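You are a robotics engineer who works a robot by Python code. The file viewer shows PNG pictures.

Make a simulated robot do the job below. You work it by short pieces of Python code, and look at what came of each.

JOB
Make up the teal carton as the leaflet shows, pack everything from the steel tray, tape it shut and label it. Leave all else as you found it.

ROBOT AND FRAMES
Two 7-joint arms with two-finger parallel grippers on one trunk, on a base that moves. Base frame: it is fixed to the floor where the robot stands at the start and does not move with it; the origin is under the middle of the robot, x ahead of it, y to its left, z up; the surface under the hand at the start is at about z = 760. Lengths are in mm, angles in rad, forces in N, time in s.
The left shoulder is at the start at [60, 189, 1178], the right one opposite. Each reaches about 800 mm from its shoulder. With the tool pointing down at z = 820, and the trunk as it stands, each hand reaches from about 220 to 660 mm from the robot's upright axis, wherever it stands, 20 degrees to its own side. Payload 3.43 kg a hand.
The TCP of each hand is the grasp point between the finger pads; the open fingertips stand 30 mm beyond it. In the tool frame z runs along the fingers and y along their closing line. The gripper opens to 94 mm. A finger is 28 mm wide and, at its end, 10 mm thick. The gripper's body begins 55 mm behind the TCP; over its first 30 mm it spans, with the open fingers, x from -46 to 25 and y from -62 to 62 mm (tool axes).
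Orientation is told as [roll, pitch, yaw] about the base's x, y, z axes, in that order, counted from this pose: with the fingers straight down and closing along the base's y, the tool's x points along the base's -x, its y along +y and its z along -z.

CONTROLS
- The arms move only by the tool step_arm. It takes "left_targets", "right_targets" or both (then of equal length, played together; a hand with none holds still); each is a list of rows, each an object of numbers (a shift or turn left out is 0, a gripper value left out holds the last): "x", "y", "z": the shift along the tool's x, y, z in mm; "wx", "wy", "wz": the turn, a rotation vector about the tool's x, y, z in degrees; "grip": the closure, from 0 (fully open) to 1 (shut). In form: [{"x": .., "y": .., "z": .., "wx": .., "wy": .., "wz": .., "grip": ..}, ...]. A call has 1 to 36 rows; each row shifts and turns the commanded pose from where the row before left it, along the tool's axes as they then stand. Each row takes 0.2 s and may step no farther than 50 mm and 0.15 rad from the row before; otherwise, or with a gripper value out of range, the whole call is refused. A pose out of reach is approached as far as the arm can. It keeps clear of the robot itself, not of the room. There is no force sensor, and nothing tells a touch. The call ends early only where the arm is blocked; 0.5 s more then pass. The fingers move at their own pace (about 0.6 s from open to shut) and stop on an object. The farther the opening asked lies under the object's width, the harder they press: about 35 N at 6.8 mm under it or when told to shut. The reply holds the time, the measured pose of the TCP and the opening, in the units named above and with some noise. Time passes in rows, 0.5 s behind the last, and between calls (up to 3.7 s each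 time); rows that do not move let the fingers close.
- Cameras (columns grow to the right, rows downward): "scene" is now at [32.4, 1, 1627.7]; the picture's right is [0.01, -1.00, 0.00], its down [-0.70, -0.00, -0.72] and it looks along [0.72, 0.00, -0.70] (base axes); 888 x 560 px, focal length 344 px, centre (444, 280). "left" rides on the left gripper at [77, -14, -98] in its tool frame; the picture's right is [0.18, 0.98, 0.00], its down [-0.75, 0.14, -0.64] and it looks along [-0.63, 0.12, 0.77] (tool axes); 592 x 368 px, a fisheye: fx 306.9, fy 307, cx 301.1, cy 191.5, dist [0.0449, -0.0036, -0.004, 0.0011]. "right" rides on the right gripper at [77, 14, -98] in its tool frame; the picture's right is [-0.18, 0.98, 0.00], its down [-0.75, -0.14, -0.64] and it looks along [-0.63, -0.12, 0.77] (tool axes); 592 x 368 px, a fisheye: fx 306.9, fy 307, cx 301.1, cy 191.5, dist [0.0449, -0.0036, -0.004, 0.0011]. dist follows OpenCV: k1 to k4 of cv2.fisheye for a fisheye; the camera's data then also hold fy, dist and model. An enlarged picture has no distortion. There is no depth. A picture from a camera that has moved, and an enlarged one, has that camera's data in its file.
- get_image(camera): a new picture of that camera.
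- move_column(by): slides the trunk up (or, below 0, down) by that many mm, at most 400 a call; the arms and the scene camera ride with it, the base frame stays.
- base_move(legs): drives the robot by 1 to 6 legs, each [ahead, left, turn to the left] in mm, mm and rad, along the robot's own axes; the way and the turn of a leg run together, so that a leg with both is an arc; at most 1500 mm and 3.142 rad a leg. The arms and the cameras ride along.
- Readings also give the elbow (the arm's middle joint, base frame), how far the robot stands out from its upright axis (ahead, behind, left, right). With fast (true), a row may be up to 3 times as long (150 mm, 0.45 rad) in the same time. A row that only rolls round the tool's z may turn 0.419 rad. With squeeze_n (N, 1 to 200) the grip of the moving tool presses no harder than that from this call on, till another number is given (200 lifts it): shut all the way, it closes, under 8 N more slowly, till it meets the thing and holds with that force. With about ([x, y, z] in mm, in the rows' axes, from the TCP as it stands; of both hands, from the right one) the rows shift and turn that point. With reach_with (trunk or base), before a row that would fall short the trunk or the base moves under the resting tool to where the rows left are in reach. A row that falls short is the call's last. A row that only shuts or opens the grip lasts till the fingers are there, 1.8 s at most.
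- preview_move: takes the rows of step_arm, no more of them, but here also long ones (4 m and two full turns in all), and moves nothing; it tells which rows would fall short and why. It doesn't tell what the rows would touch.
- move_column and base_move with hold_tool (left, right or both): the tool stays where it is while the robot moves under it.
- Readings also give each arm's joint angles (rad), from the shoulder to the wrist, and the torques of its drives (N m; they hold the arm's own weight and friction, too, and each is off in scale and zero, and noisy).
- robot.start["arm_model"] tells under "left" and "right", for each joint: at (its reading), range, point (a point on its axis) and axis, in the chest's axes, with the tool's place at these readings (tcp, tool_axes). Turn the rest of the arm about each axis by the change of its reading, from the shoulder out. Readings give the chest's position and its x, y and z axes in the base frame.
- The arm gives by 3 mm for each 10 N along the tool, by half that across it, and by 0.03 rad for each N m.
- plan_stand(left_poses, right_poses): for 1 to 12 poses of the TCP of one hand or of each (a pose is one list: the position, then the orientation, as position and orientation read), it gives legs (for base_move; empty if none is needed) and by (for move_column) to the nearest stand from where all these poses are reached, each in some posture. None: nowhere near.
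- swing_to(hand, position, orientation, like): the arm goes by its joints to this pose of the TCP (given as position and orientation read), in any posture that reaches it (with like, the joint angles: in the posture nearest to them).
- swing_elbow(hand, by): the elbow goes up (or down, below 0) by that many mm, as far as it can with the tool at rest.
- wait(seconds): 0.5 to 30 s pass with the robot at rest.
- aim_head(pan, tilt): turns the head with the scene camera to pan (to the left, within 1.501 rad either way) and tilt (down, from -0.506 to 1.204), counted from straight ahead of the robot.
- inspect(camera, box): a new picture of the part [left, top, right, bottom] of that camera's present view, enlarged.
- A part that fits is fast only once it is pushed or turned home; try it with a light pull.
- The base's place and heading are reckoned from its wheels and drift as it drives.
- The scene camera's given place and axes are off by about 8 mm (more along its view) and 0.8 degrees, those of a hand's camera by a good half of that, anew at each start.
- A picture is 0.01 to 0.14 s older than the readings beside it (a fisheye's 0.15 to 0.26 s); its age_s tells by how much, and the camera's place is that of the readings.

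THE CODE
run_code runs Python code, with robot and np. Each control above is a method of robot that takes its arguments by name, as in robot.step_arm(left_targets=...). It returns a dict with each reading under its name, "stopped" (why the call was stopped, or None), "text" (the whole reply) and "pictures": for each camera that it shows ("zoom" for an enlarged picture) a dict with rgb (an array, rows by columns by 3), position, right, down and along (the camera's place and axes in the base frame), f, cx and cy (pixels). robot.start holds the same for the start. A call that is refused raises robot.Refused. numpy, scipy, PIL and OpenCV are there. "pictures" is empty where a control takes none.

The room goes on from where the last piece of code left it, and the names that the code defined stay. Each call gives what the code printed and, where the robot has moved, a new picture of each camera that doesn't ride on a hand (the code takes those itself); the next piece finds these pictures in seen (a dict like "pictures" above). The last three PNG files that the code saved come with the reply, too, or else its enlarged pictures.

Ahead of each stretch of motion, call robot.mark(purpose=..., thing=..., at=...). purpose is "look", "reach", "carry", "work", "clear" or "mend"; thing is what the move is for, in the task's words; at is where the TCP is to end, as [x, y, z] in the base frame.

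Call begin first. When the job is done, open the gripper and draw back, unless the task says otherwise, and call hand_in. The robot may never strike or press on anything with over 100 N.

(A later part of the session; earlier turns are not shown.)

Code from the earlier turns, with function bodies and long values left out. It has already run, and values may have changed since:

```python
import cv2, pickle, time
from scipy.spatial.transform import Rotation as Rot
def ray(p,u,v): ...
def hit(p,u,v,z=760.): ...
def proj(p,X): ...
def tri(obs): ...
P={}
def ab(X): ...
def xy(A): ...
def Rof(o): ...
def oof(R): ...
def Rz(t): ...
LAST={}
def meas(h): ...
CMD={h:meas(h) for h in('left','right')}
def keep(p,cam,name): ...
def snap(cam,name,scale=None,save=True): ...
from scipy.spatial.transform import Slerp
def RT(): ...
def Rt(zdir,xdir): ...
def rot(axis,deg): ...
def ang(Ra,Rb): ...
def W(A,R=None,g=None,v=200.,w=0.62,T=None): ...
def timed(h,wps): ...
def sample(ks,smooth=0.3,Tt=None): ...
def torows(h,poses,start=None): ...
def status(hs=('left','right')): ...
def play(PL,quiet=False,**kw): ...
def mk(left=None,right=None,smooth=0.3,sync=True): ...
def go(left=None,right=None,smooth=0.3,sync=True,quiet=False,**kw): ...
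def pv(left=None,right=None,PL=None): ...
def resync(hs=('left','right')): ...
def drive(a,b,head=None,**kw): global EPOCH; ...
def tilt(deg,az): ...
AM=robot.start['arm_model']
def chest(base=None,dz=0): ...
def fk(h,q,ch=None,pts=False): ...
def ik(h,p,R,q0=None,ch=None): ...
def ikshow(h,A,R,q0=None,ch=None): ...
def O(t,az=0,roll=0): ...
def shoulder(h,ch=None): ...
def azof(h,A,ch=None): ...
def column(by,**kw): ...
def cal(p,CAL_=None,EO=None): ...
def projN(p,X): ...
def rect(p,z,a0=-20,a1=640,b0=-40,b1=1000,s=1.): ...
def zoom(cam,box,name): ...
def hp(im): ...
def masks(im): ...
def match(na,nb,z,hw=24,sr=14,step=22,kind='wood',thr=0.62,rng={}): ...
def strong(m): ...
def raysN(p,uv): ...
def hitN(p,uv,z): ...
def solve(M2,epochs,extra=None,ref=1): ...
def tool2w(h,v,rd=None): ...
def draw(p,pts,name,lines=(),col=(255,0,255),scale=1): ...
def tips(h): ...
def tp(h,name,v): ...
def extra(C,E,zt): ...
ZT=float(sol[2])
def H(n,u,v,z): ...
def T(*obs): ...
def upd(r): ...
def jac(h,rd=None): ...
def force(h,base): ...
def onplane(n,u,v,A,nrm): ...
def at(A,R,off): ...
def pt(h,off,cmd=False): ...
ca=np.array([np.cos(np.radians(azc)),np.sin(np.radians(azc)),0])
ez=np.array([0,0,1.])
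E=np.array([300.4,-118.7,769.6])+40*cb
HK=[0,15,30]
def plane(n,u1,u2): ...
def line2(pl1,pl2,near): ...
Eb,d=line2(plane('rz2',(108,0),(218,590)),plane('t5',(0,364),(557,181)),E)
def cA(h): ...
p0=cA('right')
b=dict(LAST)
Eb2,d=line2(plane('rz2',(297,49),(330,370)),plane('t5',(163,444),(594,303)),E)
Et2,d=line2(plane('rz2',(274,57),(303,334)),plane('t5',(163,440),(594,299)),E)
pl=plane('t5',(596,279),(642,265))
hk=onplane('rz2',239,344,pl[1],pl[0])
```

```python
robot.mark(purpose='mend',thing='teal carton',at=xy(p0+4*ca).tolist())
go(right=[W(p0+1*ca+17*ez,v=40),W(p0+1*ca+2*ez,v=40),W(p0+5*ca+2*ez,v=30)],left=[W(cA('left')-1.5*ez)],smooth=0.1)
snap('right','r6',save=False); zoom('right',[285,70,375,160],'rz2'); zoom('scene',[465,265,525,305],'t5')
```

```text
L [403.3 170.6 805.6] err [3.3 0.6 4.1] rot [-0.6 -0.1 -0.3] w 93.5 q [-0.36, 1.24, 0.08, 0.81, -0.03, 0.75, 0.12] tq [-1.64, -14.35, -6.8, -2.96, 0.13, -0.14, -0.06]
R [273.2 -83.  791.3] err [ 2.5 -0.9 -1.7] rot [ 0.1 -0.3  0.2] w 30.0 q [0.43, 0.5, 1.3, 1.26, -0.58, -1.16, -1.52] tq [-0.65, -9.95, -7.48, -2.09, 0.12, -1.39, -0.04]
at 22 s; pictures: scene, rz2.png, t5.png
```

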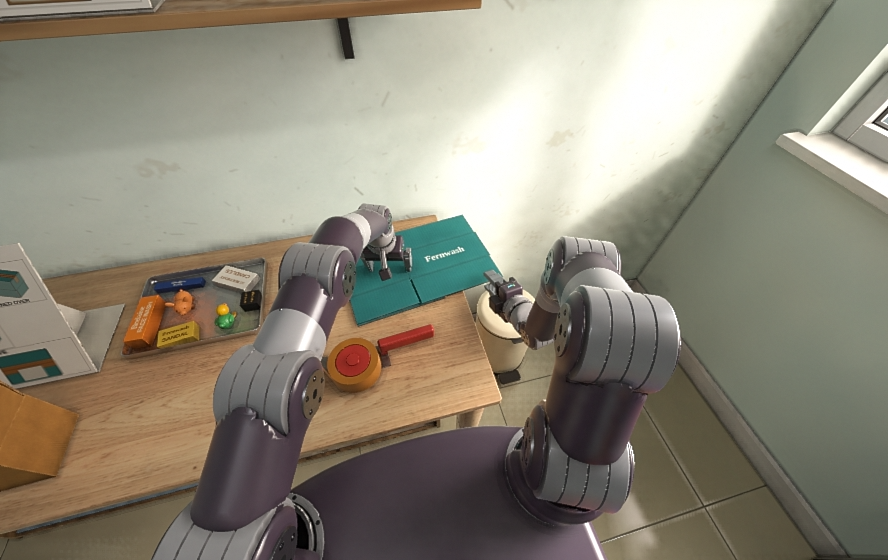

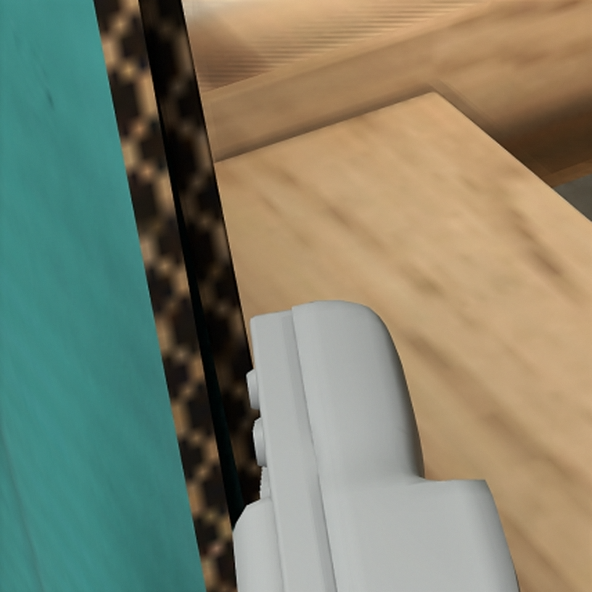

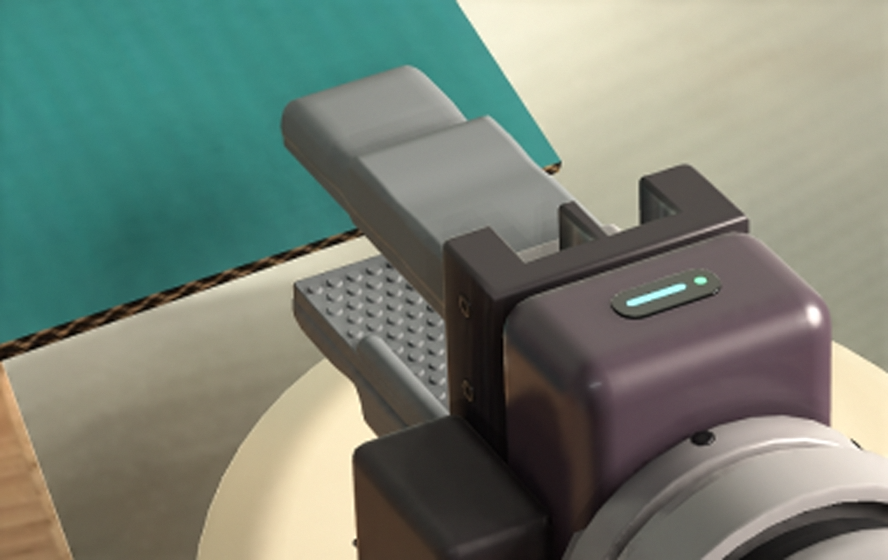

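```python
Eb,d=line2(plane('rz2',(138,0),(240,570)),plane('t5',(0,359),(561,171)),E); print(Eb,d*100)
Et,d=line2(plane('rz2',(93,0),(205,590)),plane('t5',(0,345),(560,162)),E); print(Et,d*100)
pl=plane('t5',(294,281),(384,254)); hk=onplane('rz2',251,318,pl[1],pl[0]); print(hk,pt('right',[14,15,30]))
print('gap',(Eb-hk)@ca,(Eb-hk)[2])
hk2=pt('right',[-14,15,30]); print(hk2, proj(cal(P['t5']),xy(hk2)), proj(cal(P['rz2']),xy(pt('right',[14,15,30]))))
print('scene only', H('t5',200,292,Eb[2]), H('t5',294,281,hk[2]), (H('t5',200,292,Eb[2])-H('t5',294,281,hk[2]))@ca)
```

```text
[297.7 -78.7 769.4] [ 14.2 -99.   -0.2]
[298.  -78.7 772.7] [ 13.6 -99.1  -0.4]
[296.6 -92.9 765.8] [297.9 -93.9 767.1]
gap 2.8440435500807024 3.5544934370935835
[294.4 -66.1 767.1] [290.9 275.6] [228.7 304.3]
scene only [293.3 -47.3 769.4] [293.9 -66.7 765.8] 1.754837140509478
at 22 s; pictures: none, as the robot has not moved
```

```python
p1=cA('right'); b=dict(LAST)
robot.mark(purpose='work',thing='teal carton',at=xy(p1+7*ca+9*ez).tolist())
go(right=[W(p1+6.3*ca+0.5*ez,v=20),W(p1+7*ca+9*ez,v=20)],smooth=0.1); print(force('right',b))
snap('right','r6',save=False); zoom('right',[265,40,405,180],'rz2'); zoom('scene',[400,240,525,320],'t5')
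```

```text
R [277.8 -82.  801.2] err [ 0.2 -0.8 -0.8] rot [ 0.1 -0.1  0.2] w 30.2 q [0.42, 0.48, 1.28, 1.28, -0.57, -1.13, -1.51] tq [-0.35, -10.29, -8.86, -3.24, 0.18, -2.06, 0.02]
[-3.4  1.1  0.4]
at 23 s; pictures: scene, rz2.png, t5.png
```

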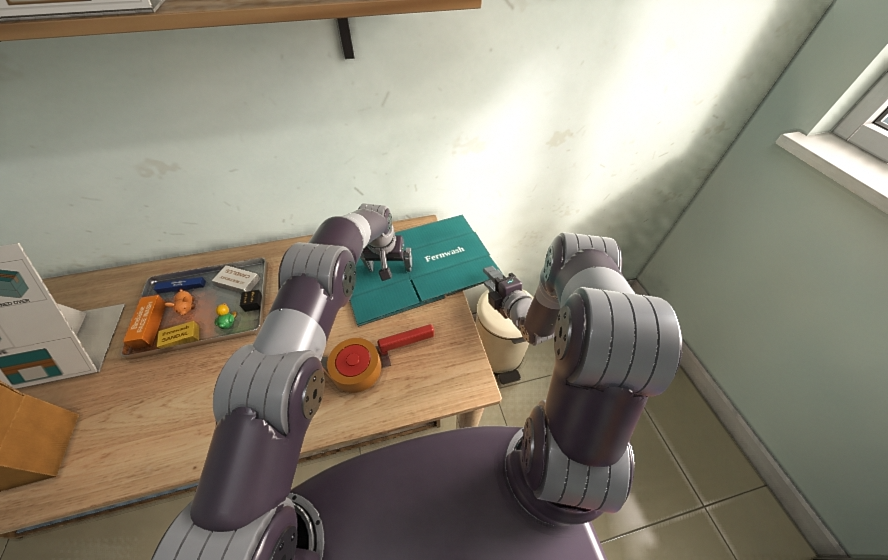

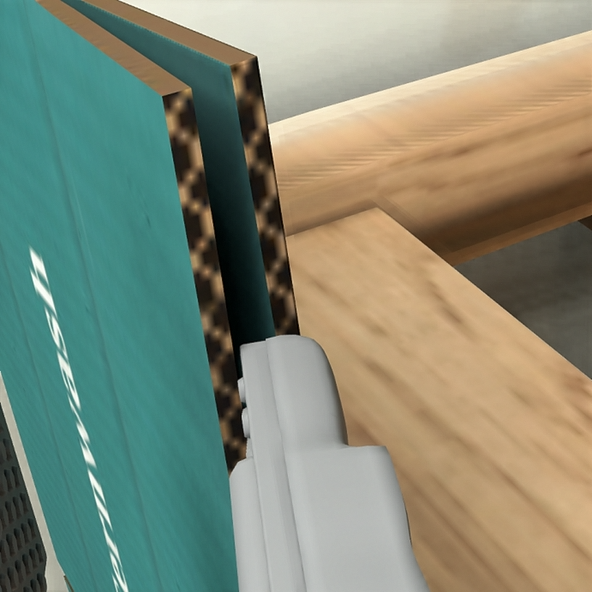

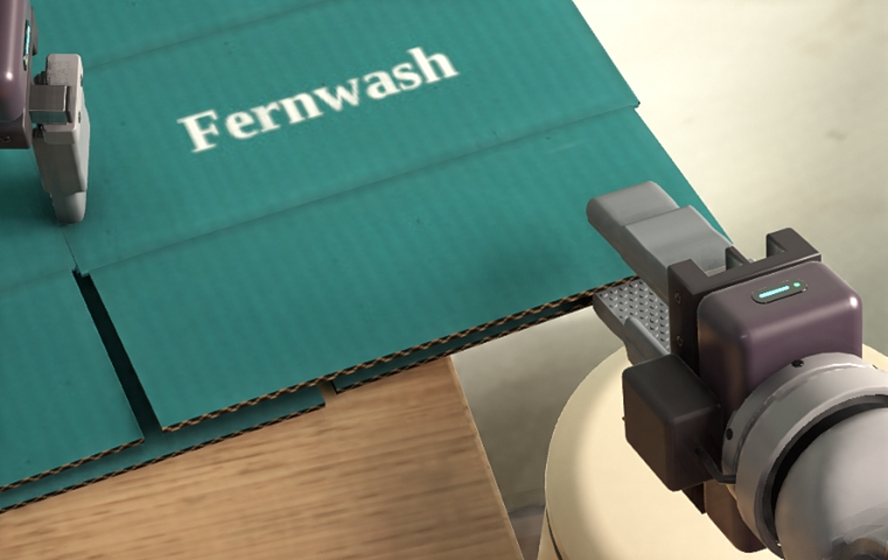

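```python
p2=cA('right')
robot.mark(purpose='reach',thing='teal carton',at=xy(p2+44*ca+4*ez).tolist())
go(right=[W(p2+4*ca+3*ez,v=25),W(p2+10*ca+6.5*ez,v=30),W(p2+20*ca+8*ez,v=50),W(p2+44*ca+4*ez,v=50)],smooth=0.1); print(force('right',b))
snap('right','r6',save=False); zoom('right',[225,0,425,250],'rz2'); zoom('scene',[380,220,540,330],'t5')
```

```text
R [320.6 -77.6 805. ] err [-0.7 -1.8 -1. ] rot [ 0.  -0.1  0. ] w 30.5 q [0.35, 0.55, 1.2, 1.18, -0.53, -1.04, -1.46] tq [-2.86, -11.45, -10.14, -4.22, 0.01, -2.65, 0.08]
[-7.7 -3.1 -0.4]
at 25 s; pictures: scene, rz2.png, t5.png
```

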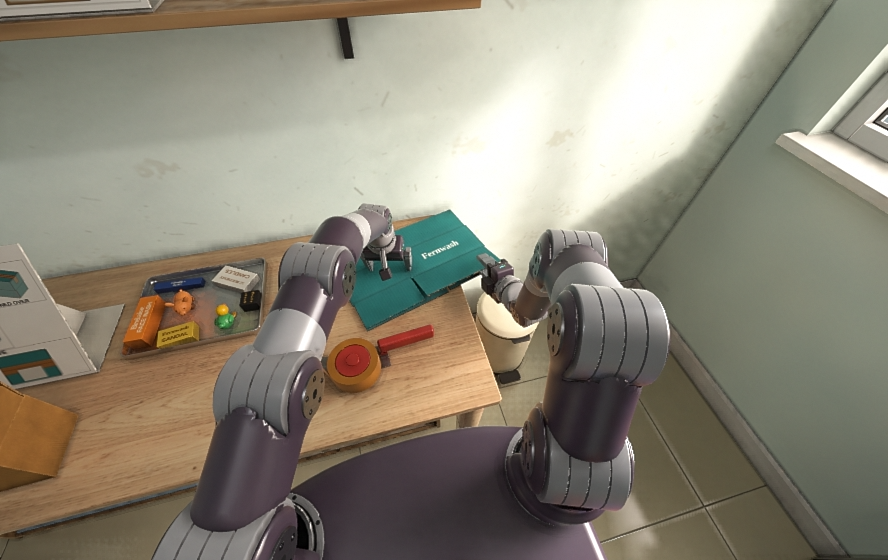

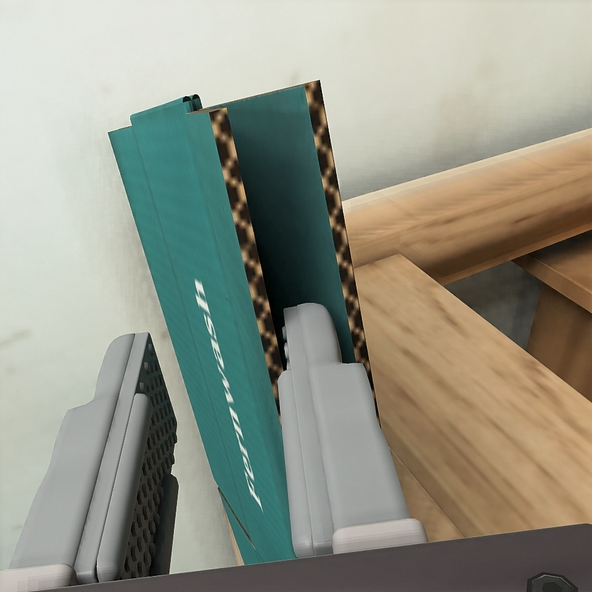

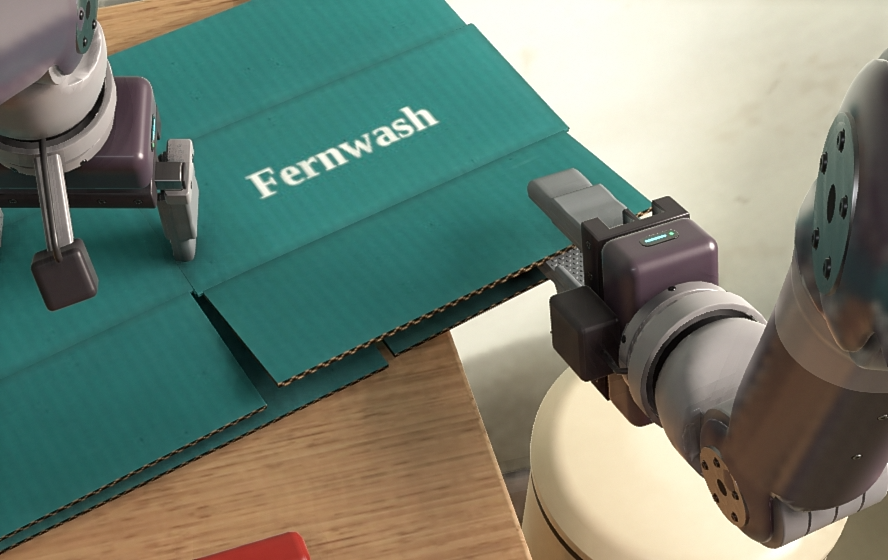

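```python
cor,e=T(('rz2',209,112),('t5',650,210)); print('corner',cor,e)
Et,d=line2(plane('rz2',(209,112),(275,470)),plane('t5',(278,383),(572,249)),cor); print(Et,d*100)
print('wall corner',T(('rz2',186,99),('t5',568,130)),H('t5',202,294,773),H('t5',568,130,775))
print('low flap',T(('rz2',305,85),('rz2',305,85)) if 0 else '', H('t5',397,352,766),H('t5',545,278,768))
print('hook',pt('right',[14,15,30]),pt('right',[-14,15,30]))
snap('left','l5')
```

```text
corner [ 348.  -131.1  787.3] [1.8, 1.8]
[ 343.6 -132.7  789.8] [ 30.1 -95.2  -5.8]
wall corner (array([ 428.6, -112.4,  771.5]), [0.5, 0.5]) [360.  115.3 773. ] [ 425.  -110.5  775. ]
low flap  [302.8  23.8 766. ] [329.7 -66.  768. ]
hook [345.3 -88.7 780.7] [341.8 -60.9 780.7]
at 25 s; pictures: l5.png
```

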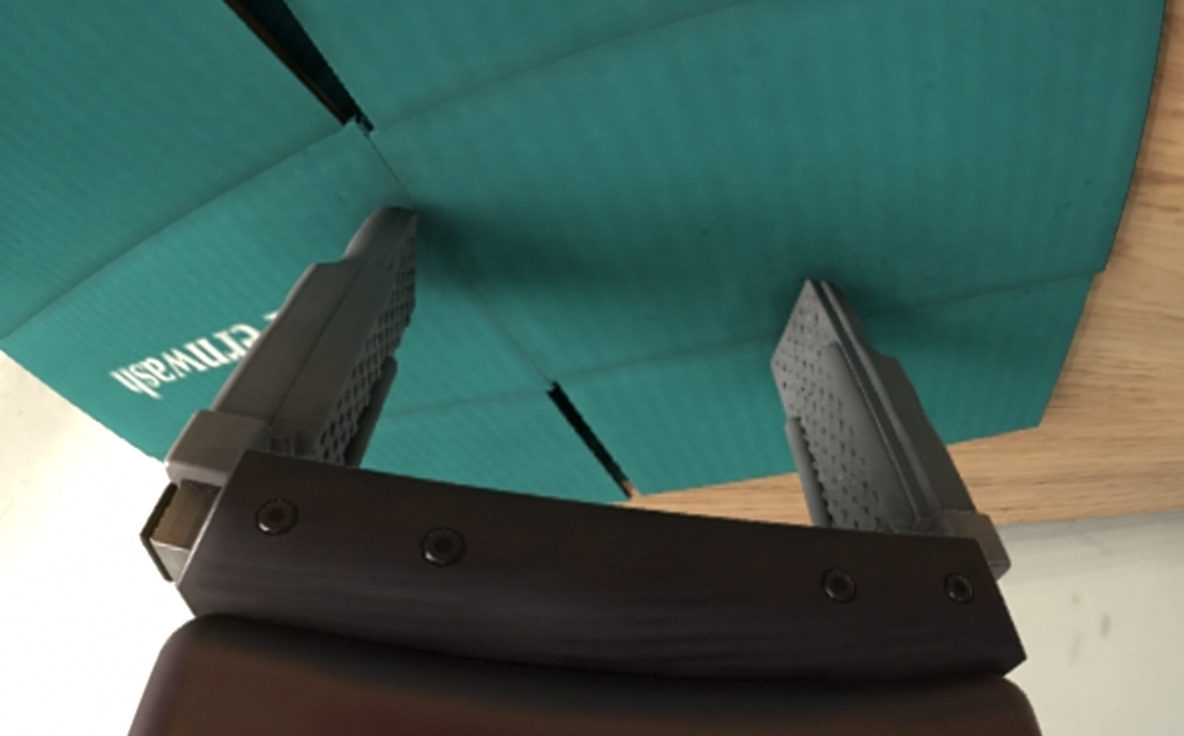

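```python
azc=16.; ca=np.array([np.cos(np.radians(azc)),np.sin(np.radians(azc)),0]); cb=np.array([-ca[1],ca[0],0])
Hc=np.array([428.6,-112.4,771.]); hkc=pt('right',HK); Hm=Hc+cb*((hkc-Hc)@cb); print(Hm,np.linalg.norm(Hm-hkc),(hkc-Hc)@cb)
def flap_pose(phi,dist,yoff=0):
    R=O(90-phi,azc,-90); return at(Hm+dist*(-np.cos(np.radians(phi))*ca+np.sin(np.radians(phi))*ez),R,[0,yoff,30]),R
robot.mark(purpose='work',thing='teal carton',at=xy(flap_pose(50,72)[0]).tolist())
go(right=[W(*flap_pose(20,72,13),v=40),W(*flap_pose(20,72),g=1,T=0.8)],smooth=0.1)
go(right=[W(*flap_pose(p,72),v=80,w=0.4) for p in(30,40,50)],smooth=0.2)
snap('right','r6'); zoom('scene',[340,190,560,340],'t5')
```

```text
[412.2 -55.1 771. ] 72.05084610282319 59.58063558408915
R [321.4 -82.4 804.3] err [ 1.4 -0.8 -1.6] rot [-0.  -0.4  0.3] w 2.6 q [0.44, 0.6, 1.14, 1.15, -0.81, -1.04, -1.38] tq [0.93, -11.86, -9.54, -3.72, 0.53, -2.11, -0.03]
R [350.5 -72.  848.6] err [ 1.4  1.2 -0.5] rot [ 0.  -0.2  0.5] w 2.7 q [0.29, 0.57, 0.62, 1.42, -1.37, -0.37, -0.68] tq [0.57, -13.15, -11.8, -5.32, 0.58, -0.61, 0.32]
at 29 s; pictures: scene, r6.png, t5.png
```

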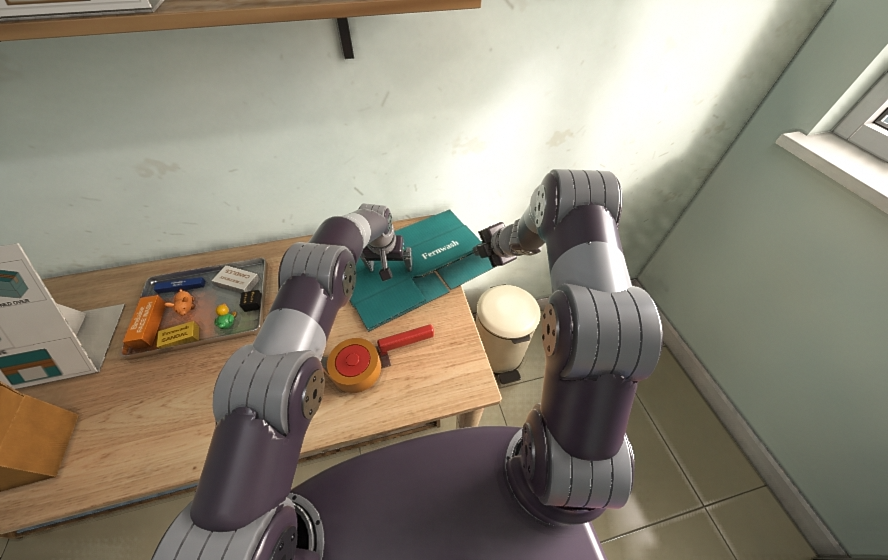

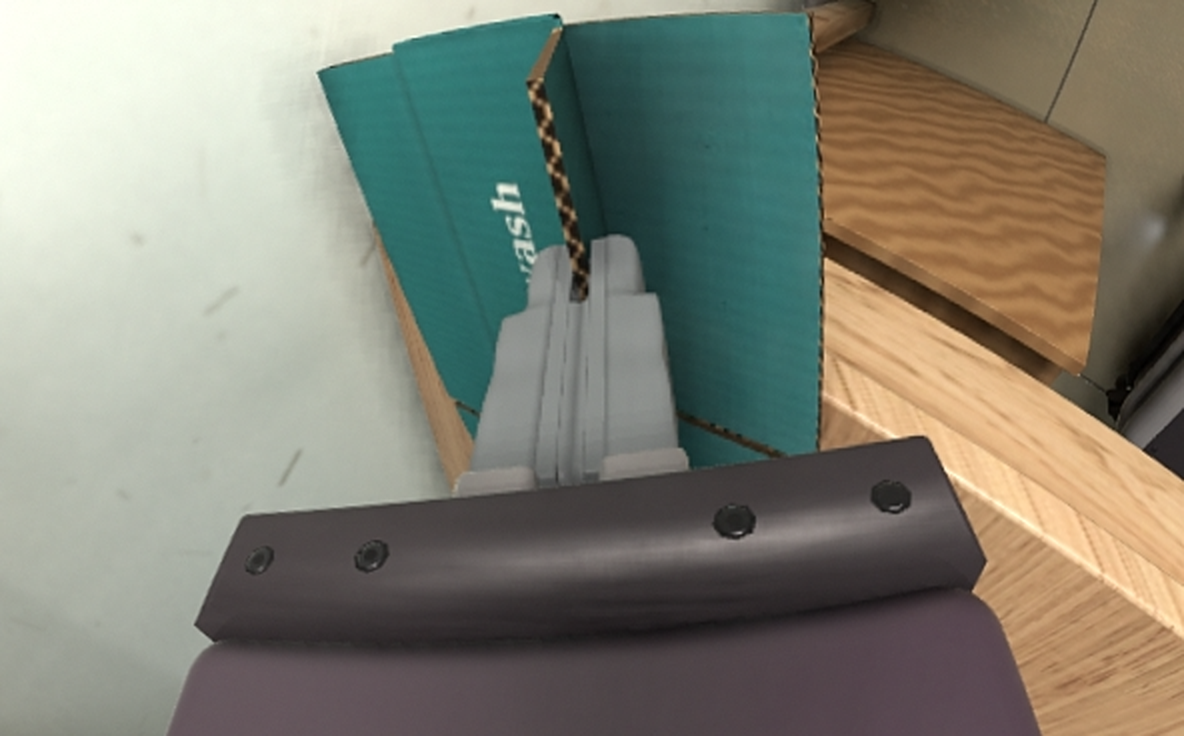

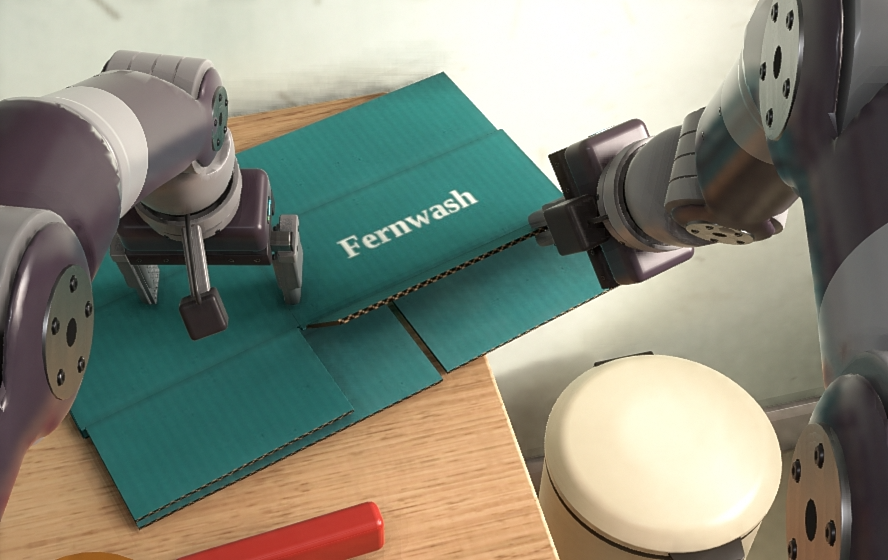

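```python
robot.mark(purpose='work',thing='teal carton',at=xy(flap_pose(33,72)[0]).tolist())
go(right=[W(*flap_pose(41,72),v=80,w=0.4),W(*flap_pose(33,72),v=80,w=0.4),W(None,g=0.8,T=0.3)],smooth=0.2)
snap('right','r6',save=False); zoom('right',[225,0,375,200],'rz2')
```

```text
R [331.3 -80.  827. ] err [ 1.3 -1.2  0.4] rot [-0.2 -0.   0.3] w 18.6 q [0.38, 0.47, 1.03, 1.26, -0.91, -0.72, -1.22] tq [-0.3, -10.77, -9.79, -3.65, 0.22, -1.37, 0.03]
at 30 s; pictures: scene, rz2.png
```

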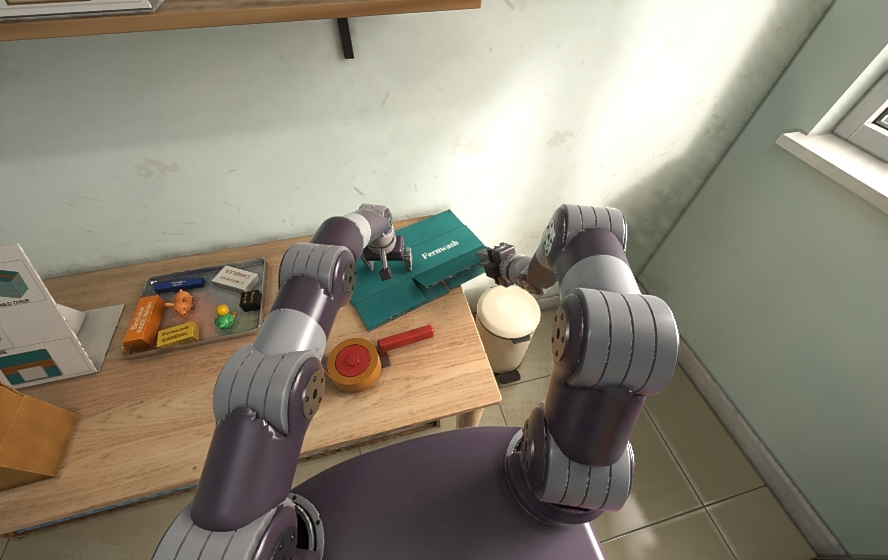

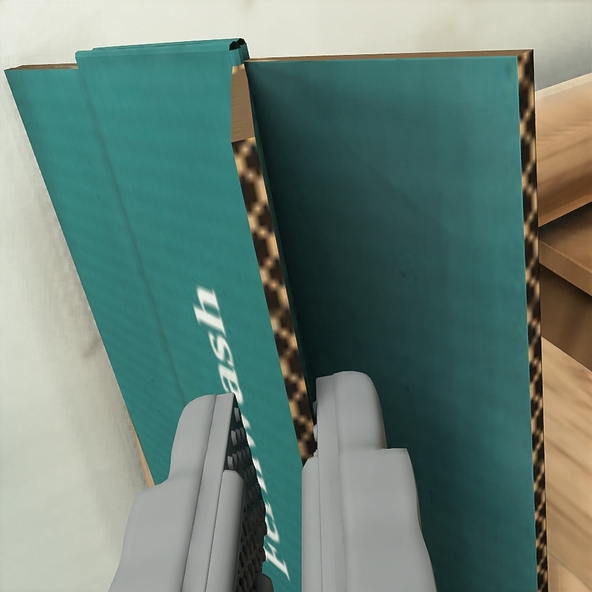

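```python
robot.mark(purpose='reach',thing='teal carton',at=xy(flap_pose(27,46)[0]).tolist())
go(right=[W(*flap_pose(25,72),v=60,w=0.4),W(*flap_pose(27,46),v=40,w=0.4)],smooth=0.2)
snap('right','r6',save=False); zoom('right',[225,0,375,230],'rz2'); zoom('scene',[340,190,560,340],'t5')
```

```text
R [348.2 -75.6 804.7] err [ 1.1 -1.8 -0.8] rot [ 0.1 -0.4  0.2] w 18.6 q [0.37, 0.61, 1.05, 1.13, -0.82, -0.85, -1.29] tq [-0.4, -11.53, -9.1, -3.57, 0.3, -1.48, -0.05]
at 32 s; pictures: scene, rz2.png, t5.png
```

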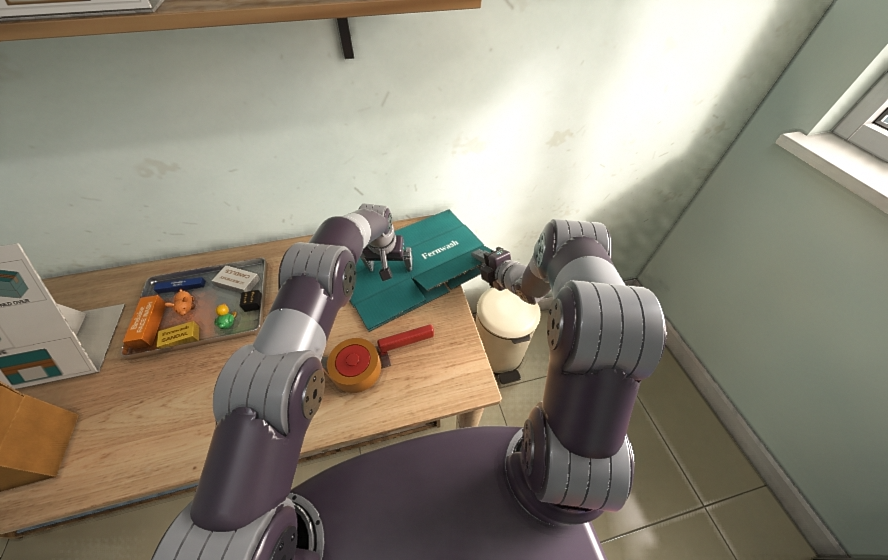

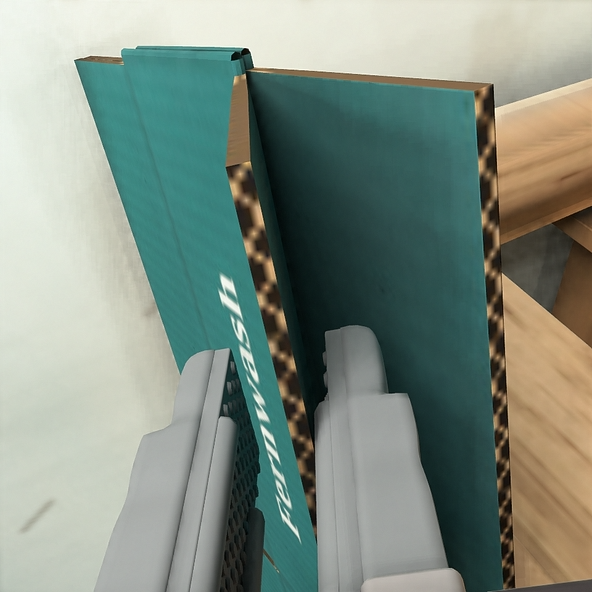

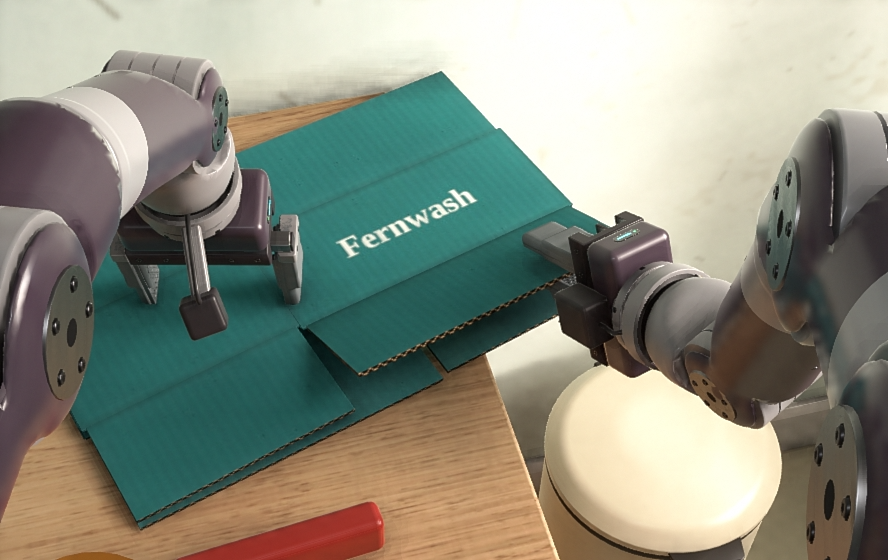

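```python
robot.mark(purpose='reach',thing='teal carton',at=xy(flap_pose(24,46)[0]).tolist())
go(right=[W(*flap_pose(24,46),g=1,T=0.6)],smooth=0.1)
P['g0'].update(cam='scene',epoch=0,name='g0')
for n,(a,b_) in dict(rollertop=((138,195),(98,249)),hub=((541,266),(397,303)),bladetip_top=((201,262),(137,300)),bladebase_top=((217,225),(155,273)),bladetip_bot=((202,338),(170,348)),plate=((769,322),(612,328)),rollc=((540,279),(399,310))).items():
    print(n,T(('g0',*a),('g1',*b_)))
s='s5'
print('brown',H(s,57,478,ZT),H(s,78,412,ZT),'tray',H(s,123,357,785),H(s,262,328,785),H(s,266,260,785),H(s,143,277,785),'leaflet',H(s,98,372,ZT))
zoom('scene',[280,325,390,400],'g2')
zoom('scene',[0,240,290,520],'b')
```

```text
R [347.4 -74.9 802.2] err [ 2.  -0.6  0.3] rot [0.1 0.1 0.3] w 6.9 q [0.38, 0.64, 1.07, 1.1, -0.81, -0.91, -1.31] tq [1.25, -11.19, -8.98, -3.65, 0.48, -1.38, 0.11]
rollertop (array([186.6, 395.1, 818. ]), [0.3, 0.3])
hub (array([135.6, 286.2, 820.8]), [0.3, 0.3])
bladetip_top (array([162.3, 381.6, 817.1]), [0.6, 0.6])
bladebase_top (array([171.6, 374.5, 817.8]), [0.2, 0.2])
bladetip_bot (array([162.1, 381.6, 769.5]), [0.4, 0.4])
plate (array([128.2, 211.3, 765.9]), [0.6, 0.6])
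rollc (array([134.8, 286.5, 815.3]), [0.6, 0.6])
brown [ 62.7 849.5 760.7] [188.8 858.  760.7] tray [285.9 785.3 785. ] [287.8 491.7 785. ] [510.  495.2 785. ] [526.  804.3 785. ] leaflet [276.6 848.5 760.7]
at 33 s; pictures: scene, g2.png, b.png
```

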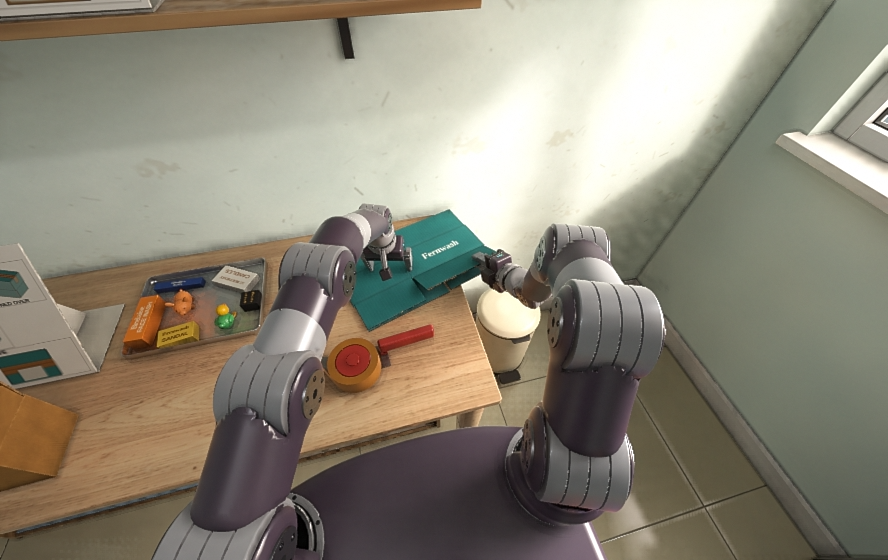

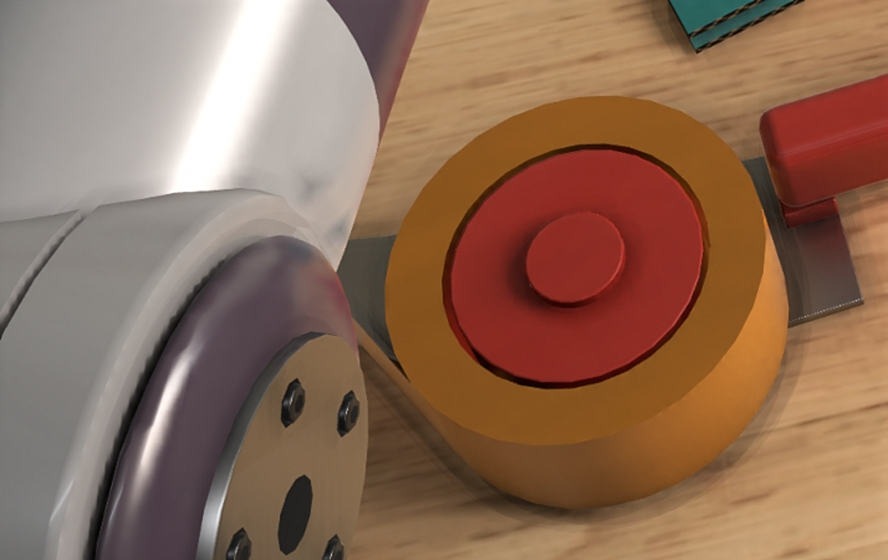

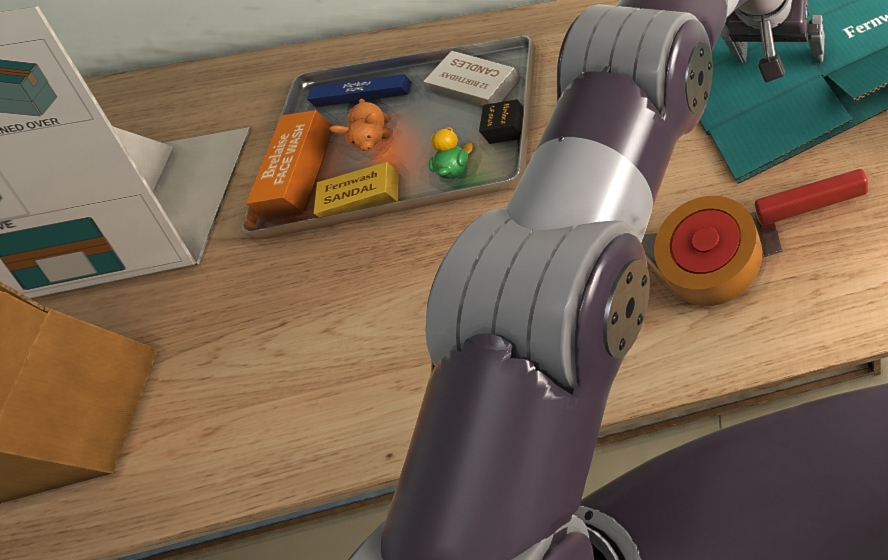

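```python
# fast FK/IK in the chest frame
def mkarm(h):
    m=AM[h]; A=np.array(m['axis'],float); A/=np.linalg.norm(A,axis=1)[:,None]
    K=np.array([[[0,-a[2],a[1]],[a[2],0,-a[0]],[-a[1],a[0],0]] for a in A])
    return dict(A=A,K=K,K2=K@K,P=np.array(m['point'],float),at=np.array(m['at']),tcp=np.array(m['tcp'],float),Rt=np.array(m['tool_axes']).T,rg=np.array(m['range']))
ARM={h:mkarm(h) for h in AM}
def fkc(h,q):
    m=ARM[h]; R=np.eye(3); t=np.zeros(3); J=np.zeros((7,3)); AX=np.zeros((7,3)); d=q-m['at']; s=np.sin(d); c=1-np.cos(d)
    for i in range(7):
        J[i]=R@m['P'][i]+t; AX[i]=R@m['A'][i]; R=R@(np.eye(3)+s[i]*m['K'][i]+c[i]*m['K2'][i]); t=J[i]-R@m['P'][i]
    return R@m['tcp']+t,R@m['Rt'],J,AX
def ikc(h,p,R,q,it=40):
    rg=ARM[h]['rg']; lo,hi=rg[:,0]+.02,rg[:,1]-.02; mid=(lo+hi)/2; hw=(hi-lo)/2; q=np.array(q,float)
    for k in range(it):
        P_,R_,J,AX=fkc(h,q); E_=R@R_.T; w=cv2.Rodrigues(E_)[0].ravel(); e=np.r_[(p-P_)/200,w]
        Jm=np.vstack([np.cross(AX,P_-J).T/200,AX.T]); Ji=Jm.T@np.linalg.inv(Jm@Jm.T+1e-3*np.eye(6))
        g=-0.15*((q-mid)/hw)**5/hw*(k<it-6); dq=Ji@e+(np.eye(7)-Ji@Jm)@g
        q=np.clip(q+dq*min(1,0.3/max(1e-9,np.abs(dq).max())),lo,hi)
    P_,R_,J,AX=fkc(h,q); return q,np.linalg.norm(P_-p)+200*np.linalg.norm(cv2.Rodrigues(R@R_.T)[0]),J
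def margin(h,q): rg=ARM[h]['rg']; return np.minimum(q-rg[:,0],rg[:,1]-q)
def gunpose(c,psi,s,z,e,sx,ug=205,vg=14):
    ps=np.radians(psi); tz=np.array([np.cos(ps),np.sin(ps),0]); d=np.array([-np.sin(ps),np.cos(ps),0]); er=np.radians(e)
    u=np.cos(er)*d+np.sin(er)*ez; v=-np.sin(er)*d+np.cos(er)*ez
    r=np.array([c[0],c[1],z])+s*d; x=sx*u
    return r+ug*u+vg*v,np.column_stack([x,np.cross(tz,x),tz]),r+295*u
STROKE=[(-140,-55,108),(-135,0,108),(-123,12,90),(-60,12,75),(0,12,60),(60,12,50),(123,12,42),(135,0,42),(135,-55,42),(135,-55,65)]
def trial(c,psi,ztop,sx,show=False,h='right'):
    best=None
    for q0 in([0.3,.8,.6,1.4,-1.3,-1.4,0],[0.3,.8,.6,1.4,-1.3,-1.4,2],[0.3,.8,.6,1.4,-1.3,-1.4,-2]) if h=='right' else ([0.3,.8,.6,1.4,1.3,-1.4,0],[0.3,.8,.6,1.4,1.3,-1.4,2],[0.3,.8,.6,1.4,1.3,-1.4,-2]):
        q=np.array(q0); mm=9; out=[]
        for i,(s,dz,e) in enumerate(STROKE):
            p,R,he=gunpose(c,psi,s,ztop+dz,e,sx); q,er,J=ikc(h,p,R,q,40 if i==0 else 16)
            m=margin(h,q)-np.array([0,0,0,0.3,0,0,0]); mm=min(mm,m.min() if er<2 else -er/100); out.append((q.round(2),round(er,1),J[5],he))
            if er>30: break
        if best is None or mm>best[0]: best=(mm,out)
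        if mm>0: break
    if show:
        for o in best[1]: print(list(o[0]),o[1],'wrist',o[2],'handle end',o[3])
    return best[0],best[1]
res=[]
t0=time.time()
for psi in(90,75,60,45):
  for zt in(-250,-400):
    for sx in(1,-1):
      for xc in(440,500,560):
        for yc in(-200,-100,0,100):
            m,o=trial((xc,yc),psi,zt,sx)
            if m>0.05: res.append((psi,zt,sx,xc,yc,round(m,2),int(min(x[3][0] for x in o)),int(min(x[2][0] for x in o))))
print(time.time()-t0)
for r_ in res: print(r_)
```

```text
15.965379238128662
(75, -250, -1, 440, 100, np.float64(0.19), 97, 118)
(60, -250, -1, 440, 0, np.float64(0.07), 133, 96)
(60, -250, -1, 440, 100, np.float64(0.27), 133, 96)
(60, -250, -1, 500, -100, np.float64(0.05), 193, 156)
(60, -250, -1, 500, 0, np.float64(0.2), 193, 156)
(60, -250, -1, 500, 100, np.float64(0.39), 193, 156)
(60, -400, -1, 440, 0, np.float64(0.05), 133, 96)
(60, -400, -1, 440, 100, np.float64(0.27), 133, 96)
(60, -400, -1, 500, 100, np.float64(0.13), 193, 156)
(45, -250, -1, 440, 0, np.float64(0.12), 189, 98)
(45, -250, -1, 440, 100, np.float64(0.31), 189, 98)
(45, -250, -1, 500, -100, np.float64(0.13), 249, 158)
(45, -250, -1, 500, 0, np.float64(0.28), 249, 158)
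(45, -250, -1, 500, 100, np.float64(0.44), 249, 158)
(45, -250, -1, 560, -100, np.float64(0.29), 309, 218)
(45, -250, -1, 560, 0, np.float64(0.43), 309, 218)
(45, -250, -1, 560, 100, np.float64(0.62), 309, 218)
(45, -400, -1, 440, 0, np.float64(0.19), 189, 98)
(45, -400, -1, 440, 100, np.float64(0.37), 189, 98)
(45, -400, -1, 500, -100, np.float64(0.1), 249, 158)
(45, -400, -1, 500, 0, np.float64(0.28), 249, 158)
(45, -400, -1, 500, 100, np.float64(0.48), 249, 158)
(45, -400, -1, 560, 0, np.float64(0.2), 309, 218)
(45, -400, -1, 560, 100, np.float64(0.3), 309, 218)
at 33 s; pictures: none, as the robot has not moved
```

```python
robot.mark(purpose='look',thing='room behind the robot')
upd(robot.aim_head(pan=-1.5,tilt=1.15))
snap('scene','s6',save=False)
zoom('right',[470,60,592,368],'a')
```

```text
at 35 s; pictures: scene, a.png
```

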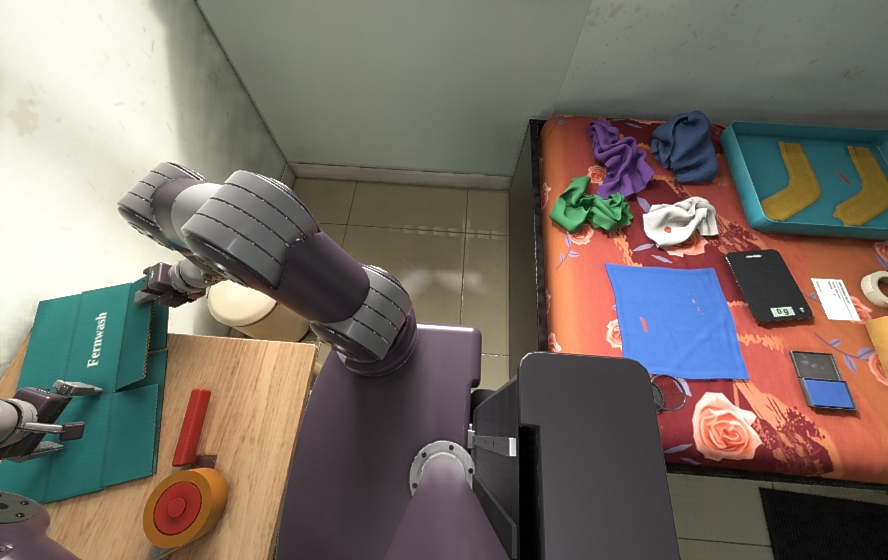

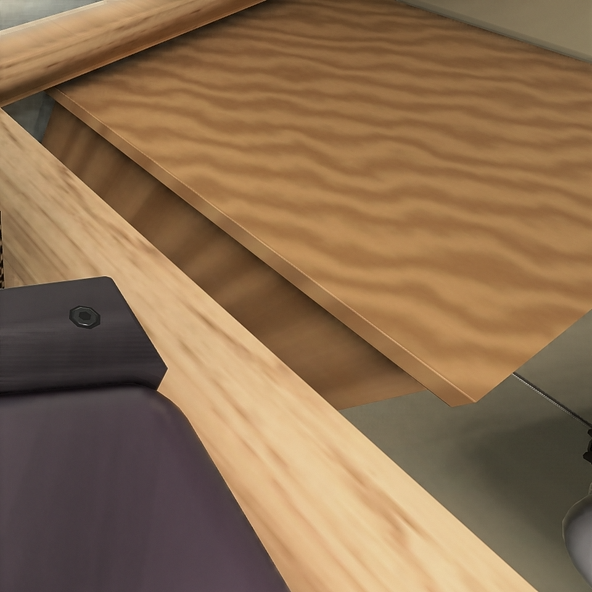

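```python
print('bed corner',T(('s6',531,119),('s2',868,387)))
for z in(450,520,600): print(z,H('s6',670,470,z),H('s6',880,480,z),H('s6',537,350,z),H('s6',531,119,z))
print('floor',H('s6',510,192,0),H('s6',510,370,0))
print('chest front',H('s6',278,540,1130),H('s6',300,420,1130), 'chest',ab(LAST['chest position']))
print('cabinet',H('a',477,402,380),H('a',477,402,420),H('a',345,408,0))
```

```text
bed corner (array([ -576.4, -1081.7,   444.8]), [3.7, 3.7])
450 [-898.6  190.1  450. ] [-1449.1   174.5   450. ] [-558.5 -105.   450. ] [ -571.1 -1074.    450. ]
520 [-856.9  187.   520. ] [-1370.1   172.4   520. ] [-540.   -88.1  520. ] [-551.7 -991.4  520. ]
600 [-809.4  183.4  600. ] [-1279.8   170.    600. ] [-518.8  -68.8  600. ] [-529.5 -896.9  600. ]
floor [ -566.6 -1054.1     0. ] [-560.1 -119.7    0. ]
chest front [-156.2  234.7 1130. ] [-152.2  142.1 1130. ] chest [-231.9  199.9 1058.9]
cabinet [138.2 183.2 380. ] [150.  150.8 420. ] [ 57.4 676.1   0. ]
at 35 s; pictures: none, as the robot has not moved
```

```python
def axes(az): 
    a=np.radians(az); return np.array([np.cos(a),np.sin(a),0]),np.array([-np.sin(a),np.cos(a),0])
AZ=-40.; es,en=axes(AZ); CC=np.array([122.,610,0])
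def flapR(phi,es_,en_): return Rt(-np.cos(np.radians(phi))*ez+np.sin(np.radians(phi))*en_,-es_)
Rb=flapR(22,es,en)
base1=np.array([-300.,610,0]); base0=ab([*LAST['robot x, y, heading'][:2],0])
Hp=CC-60*es-86*en+1028*ez
tb=at(Hp-base1+base0,Rb,[0,0,76]); print(tb)
def carton_pts(A,R,phi=20):
    d=np.array([0,-np.sin(np.radians(phi)),np.cos(np.radians(phi))]); o=np.array([0,0,76.])
    return np.array([A+RT().T@R@(o+[x,0,0]+l*d) for x in(60,-350) for l in(188,-88)])
Ra=CMD['right'][1]; ta=cA('right')+[-15,0,260]
ch=chest(dz=260); q=np.array(LAST['right_joint angles']); sl=Slerp([0,1],Rot.from_matrix([Ra,Rb]))
for s in np.linspace(0,1,9):
    A=ta+(tb-ta)*s; R=sl(s).as_matrix(); q,e,J=ikc('right',ch[1].T@(xy(A)-ch[0]),ch[1].T@R,q)
    cp=carton_pts(A,R); print(round(s,2),[round(float(x),2) for x in q],round(e,1),'min',cp.min(0),'max',cp.max(0))
print(carton_pts(tb,Rb))
# left hand before the window
RL=flapR(0,es,en); tl=Hp-base1+base0+145*es+6*en+(88+30+45)*ez; print(tl)
ikshow('left',tl,RL,[0,.5,.3,1.6,0,.6,0],ch); ikshow('left',tl+[-20,130,0],RL,[0,.5,.3,1.6,0,.6,0],ch); ikshow('left',tl,RL,[0,.5,.3,1.6,0,.6,0],chest(dz=340))
```

```text
[  64.3  149.6 1098.5]
0.0 [0.39, 0.62, 1.06, 1.19, -0.78, -0.95, -1.36] 0.0 min [ 216.3 -137.  1017.9] max [ 594.   333.  1037.1]
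0.12 [0.27, 0.48, 1.06, 1.45, -0.47, -0.94, -1.25] 0.0 min [ 266.7 -100.4  985.8] max [ 549.6  317.3 1120.5]
0.25 [0.13, 0.4, 1.01, 1.68, -0.19, -0.9, -1.05] 0.0 min [228.3 -91.5 947.5] max [ 587.2  305.9 1191.5]
0.38 [-0.02, 0.34, 0.92, 1.86, 0.04, -0.81, -0.81] 0.0 min [182.2 -83.4 907.7] max [ 618.   278.6 1242.4]
0.5 [-0.15, 0.29, 0.83, 1.99, 0.21, -0.66, -0.53] 0.0 min [141.1 -56.2 871.6] max [ 623.5  224.1 1268.1]
0.62 [-0.24, 0.23, 0.78, 2.07, 0.29, -0.49, -0.21] 0.0 min [105.9  -9.6 843.8] max [ 599.3  151.6 1266. ]
0.75 [-0.31, 0.17, 0.76, 2.13, 0.2, -0.34, 0.23] 0.0 min [ 76.9  -4.8 828. ] max [ 544.2  131.6 1236.9]
0.88 [-0.36, 0.12, 0.75, 2.18, -0.16, -0.27, 0.94] 0.0 min [ 53.5 -42.2 826.5] max [ 460.9  172.7 1184.7]
1.0 [-0.4, 0.12, 0.72, 2.26, -0.52, -0.35, 1.63] 0.0 min [ 34.7 -55.9 840.1] max [ 355.   215.  1115.9]
[[  40.9  215.   840.1]
 [  34.7  207.7 1115.9]
 [ 355.   -48.5  840.1]
 [ 348.8  -55.9 1115.9]]
[ 197.6   82.8 1191. ]
l [ 197.6   82.8 1191. ] q [-0.68, 0.81, -0.13, 1.53, 0.0, 0.93, -0.01] e 0.1 elbow [  14.   233.8 1529.9] wrist [ 197.4   82.9 1396. ]
l [ 177.6  212.8 1191. ] q [-0.46, 0.44, 0.16, 1.81, 0.0, 0.73, -0.24] e 0.0 elbow [  -6.8  304.8 1574.7] wrist [ 177.5  212.8 1396. ]
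l [ 197.6   82.8 1191. ] q [-0.68, 0.83, 0.14, 1.41, 0.0, 0.76, -0.01] e 0.0 elbow [  33.7  217.6 1567.5] wrist [ 197.5   82.9 1396. ]
at 35 s; pictures: none, as the robot has not moved
```

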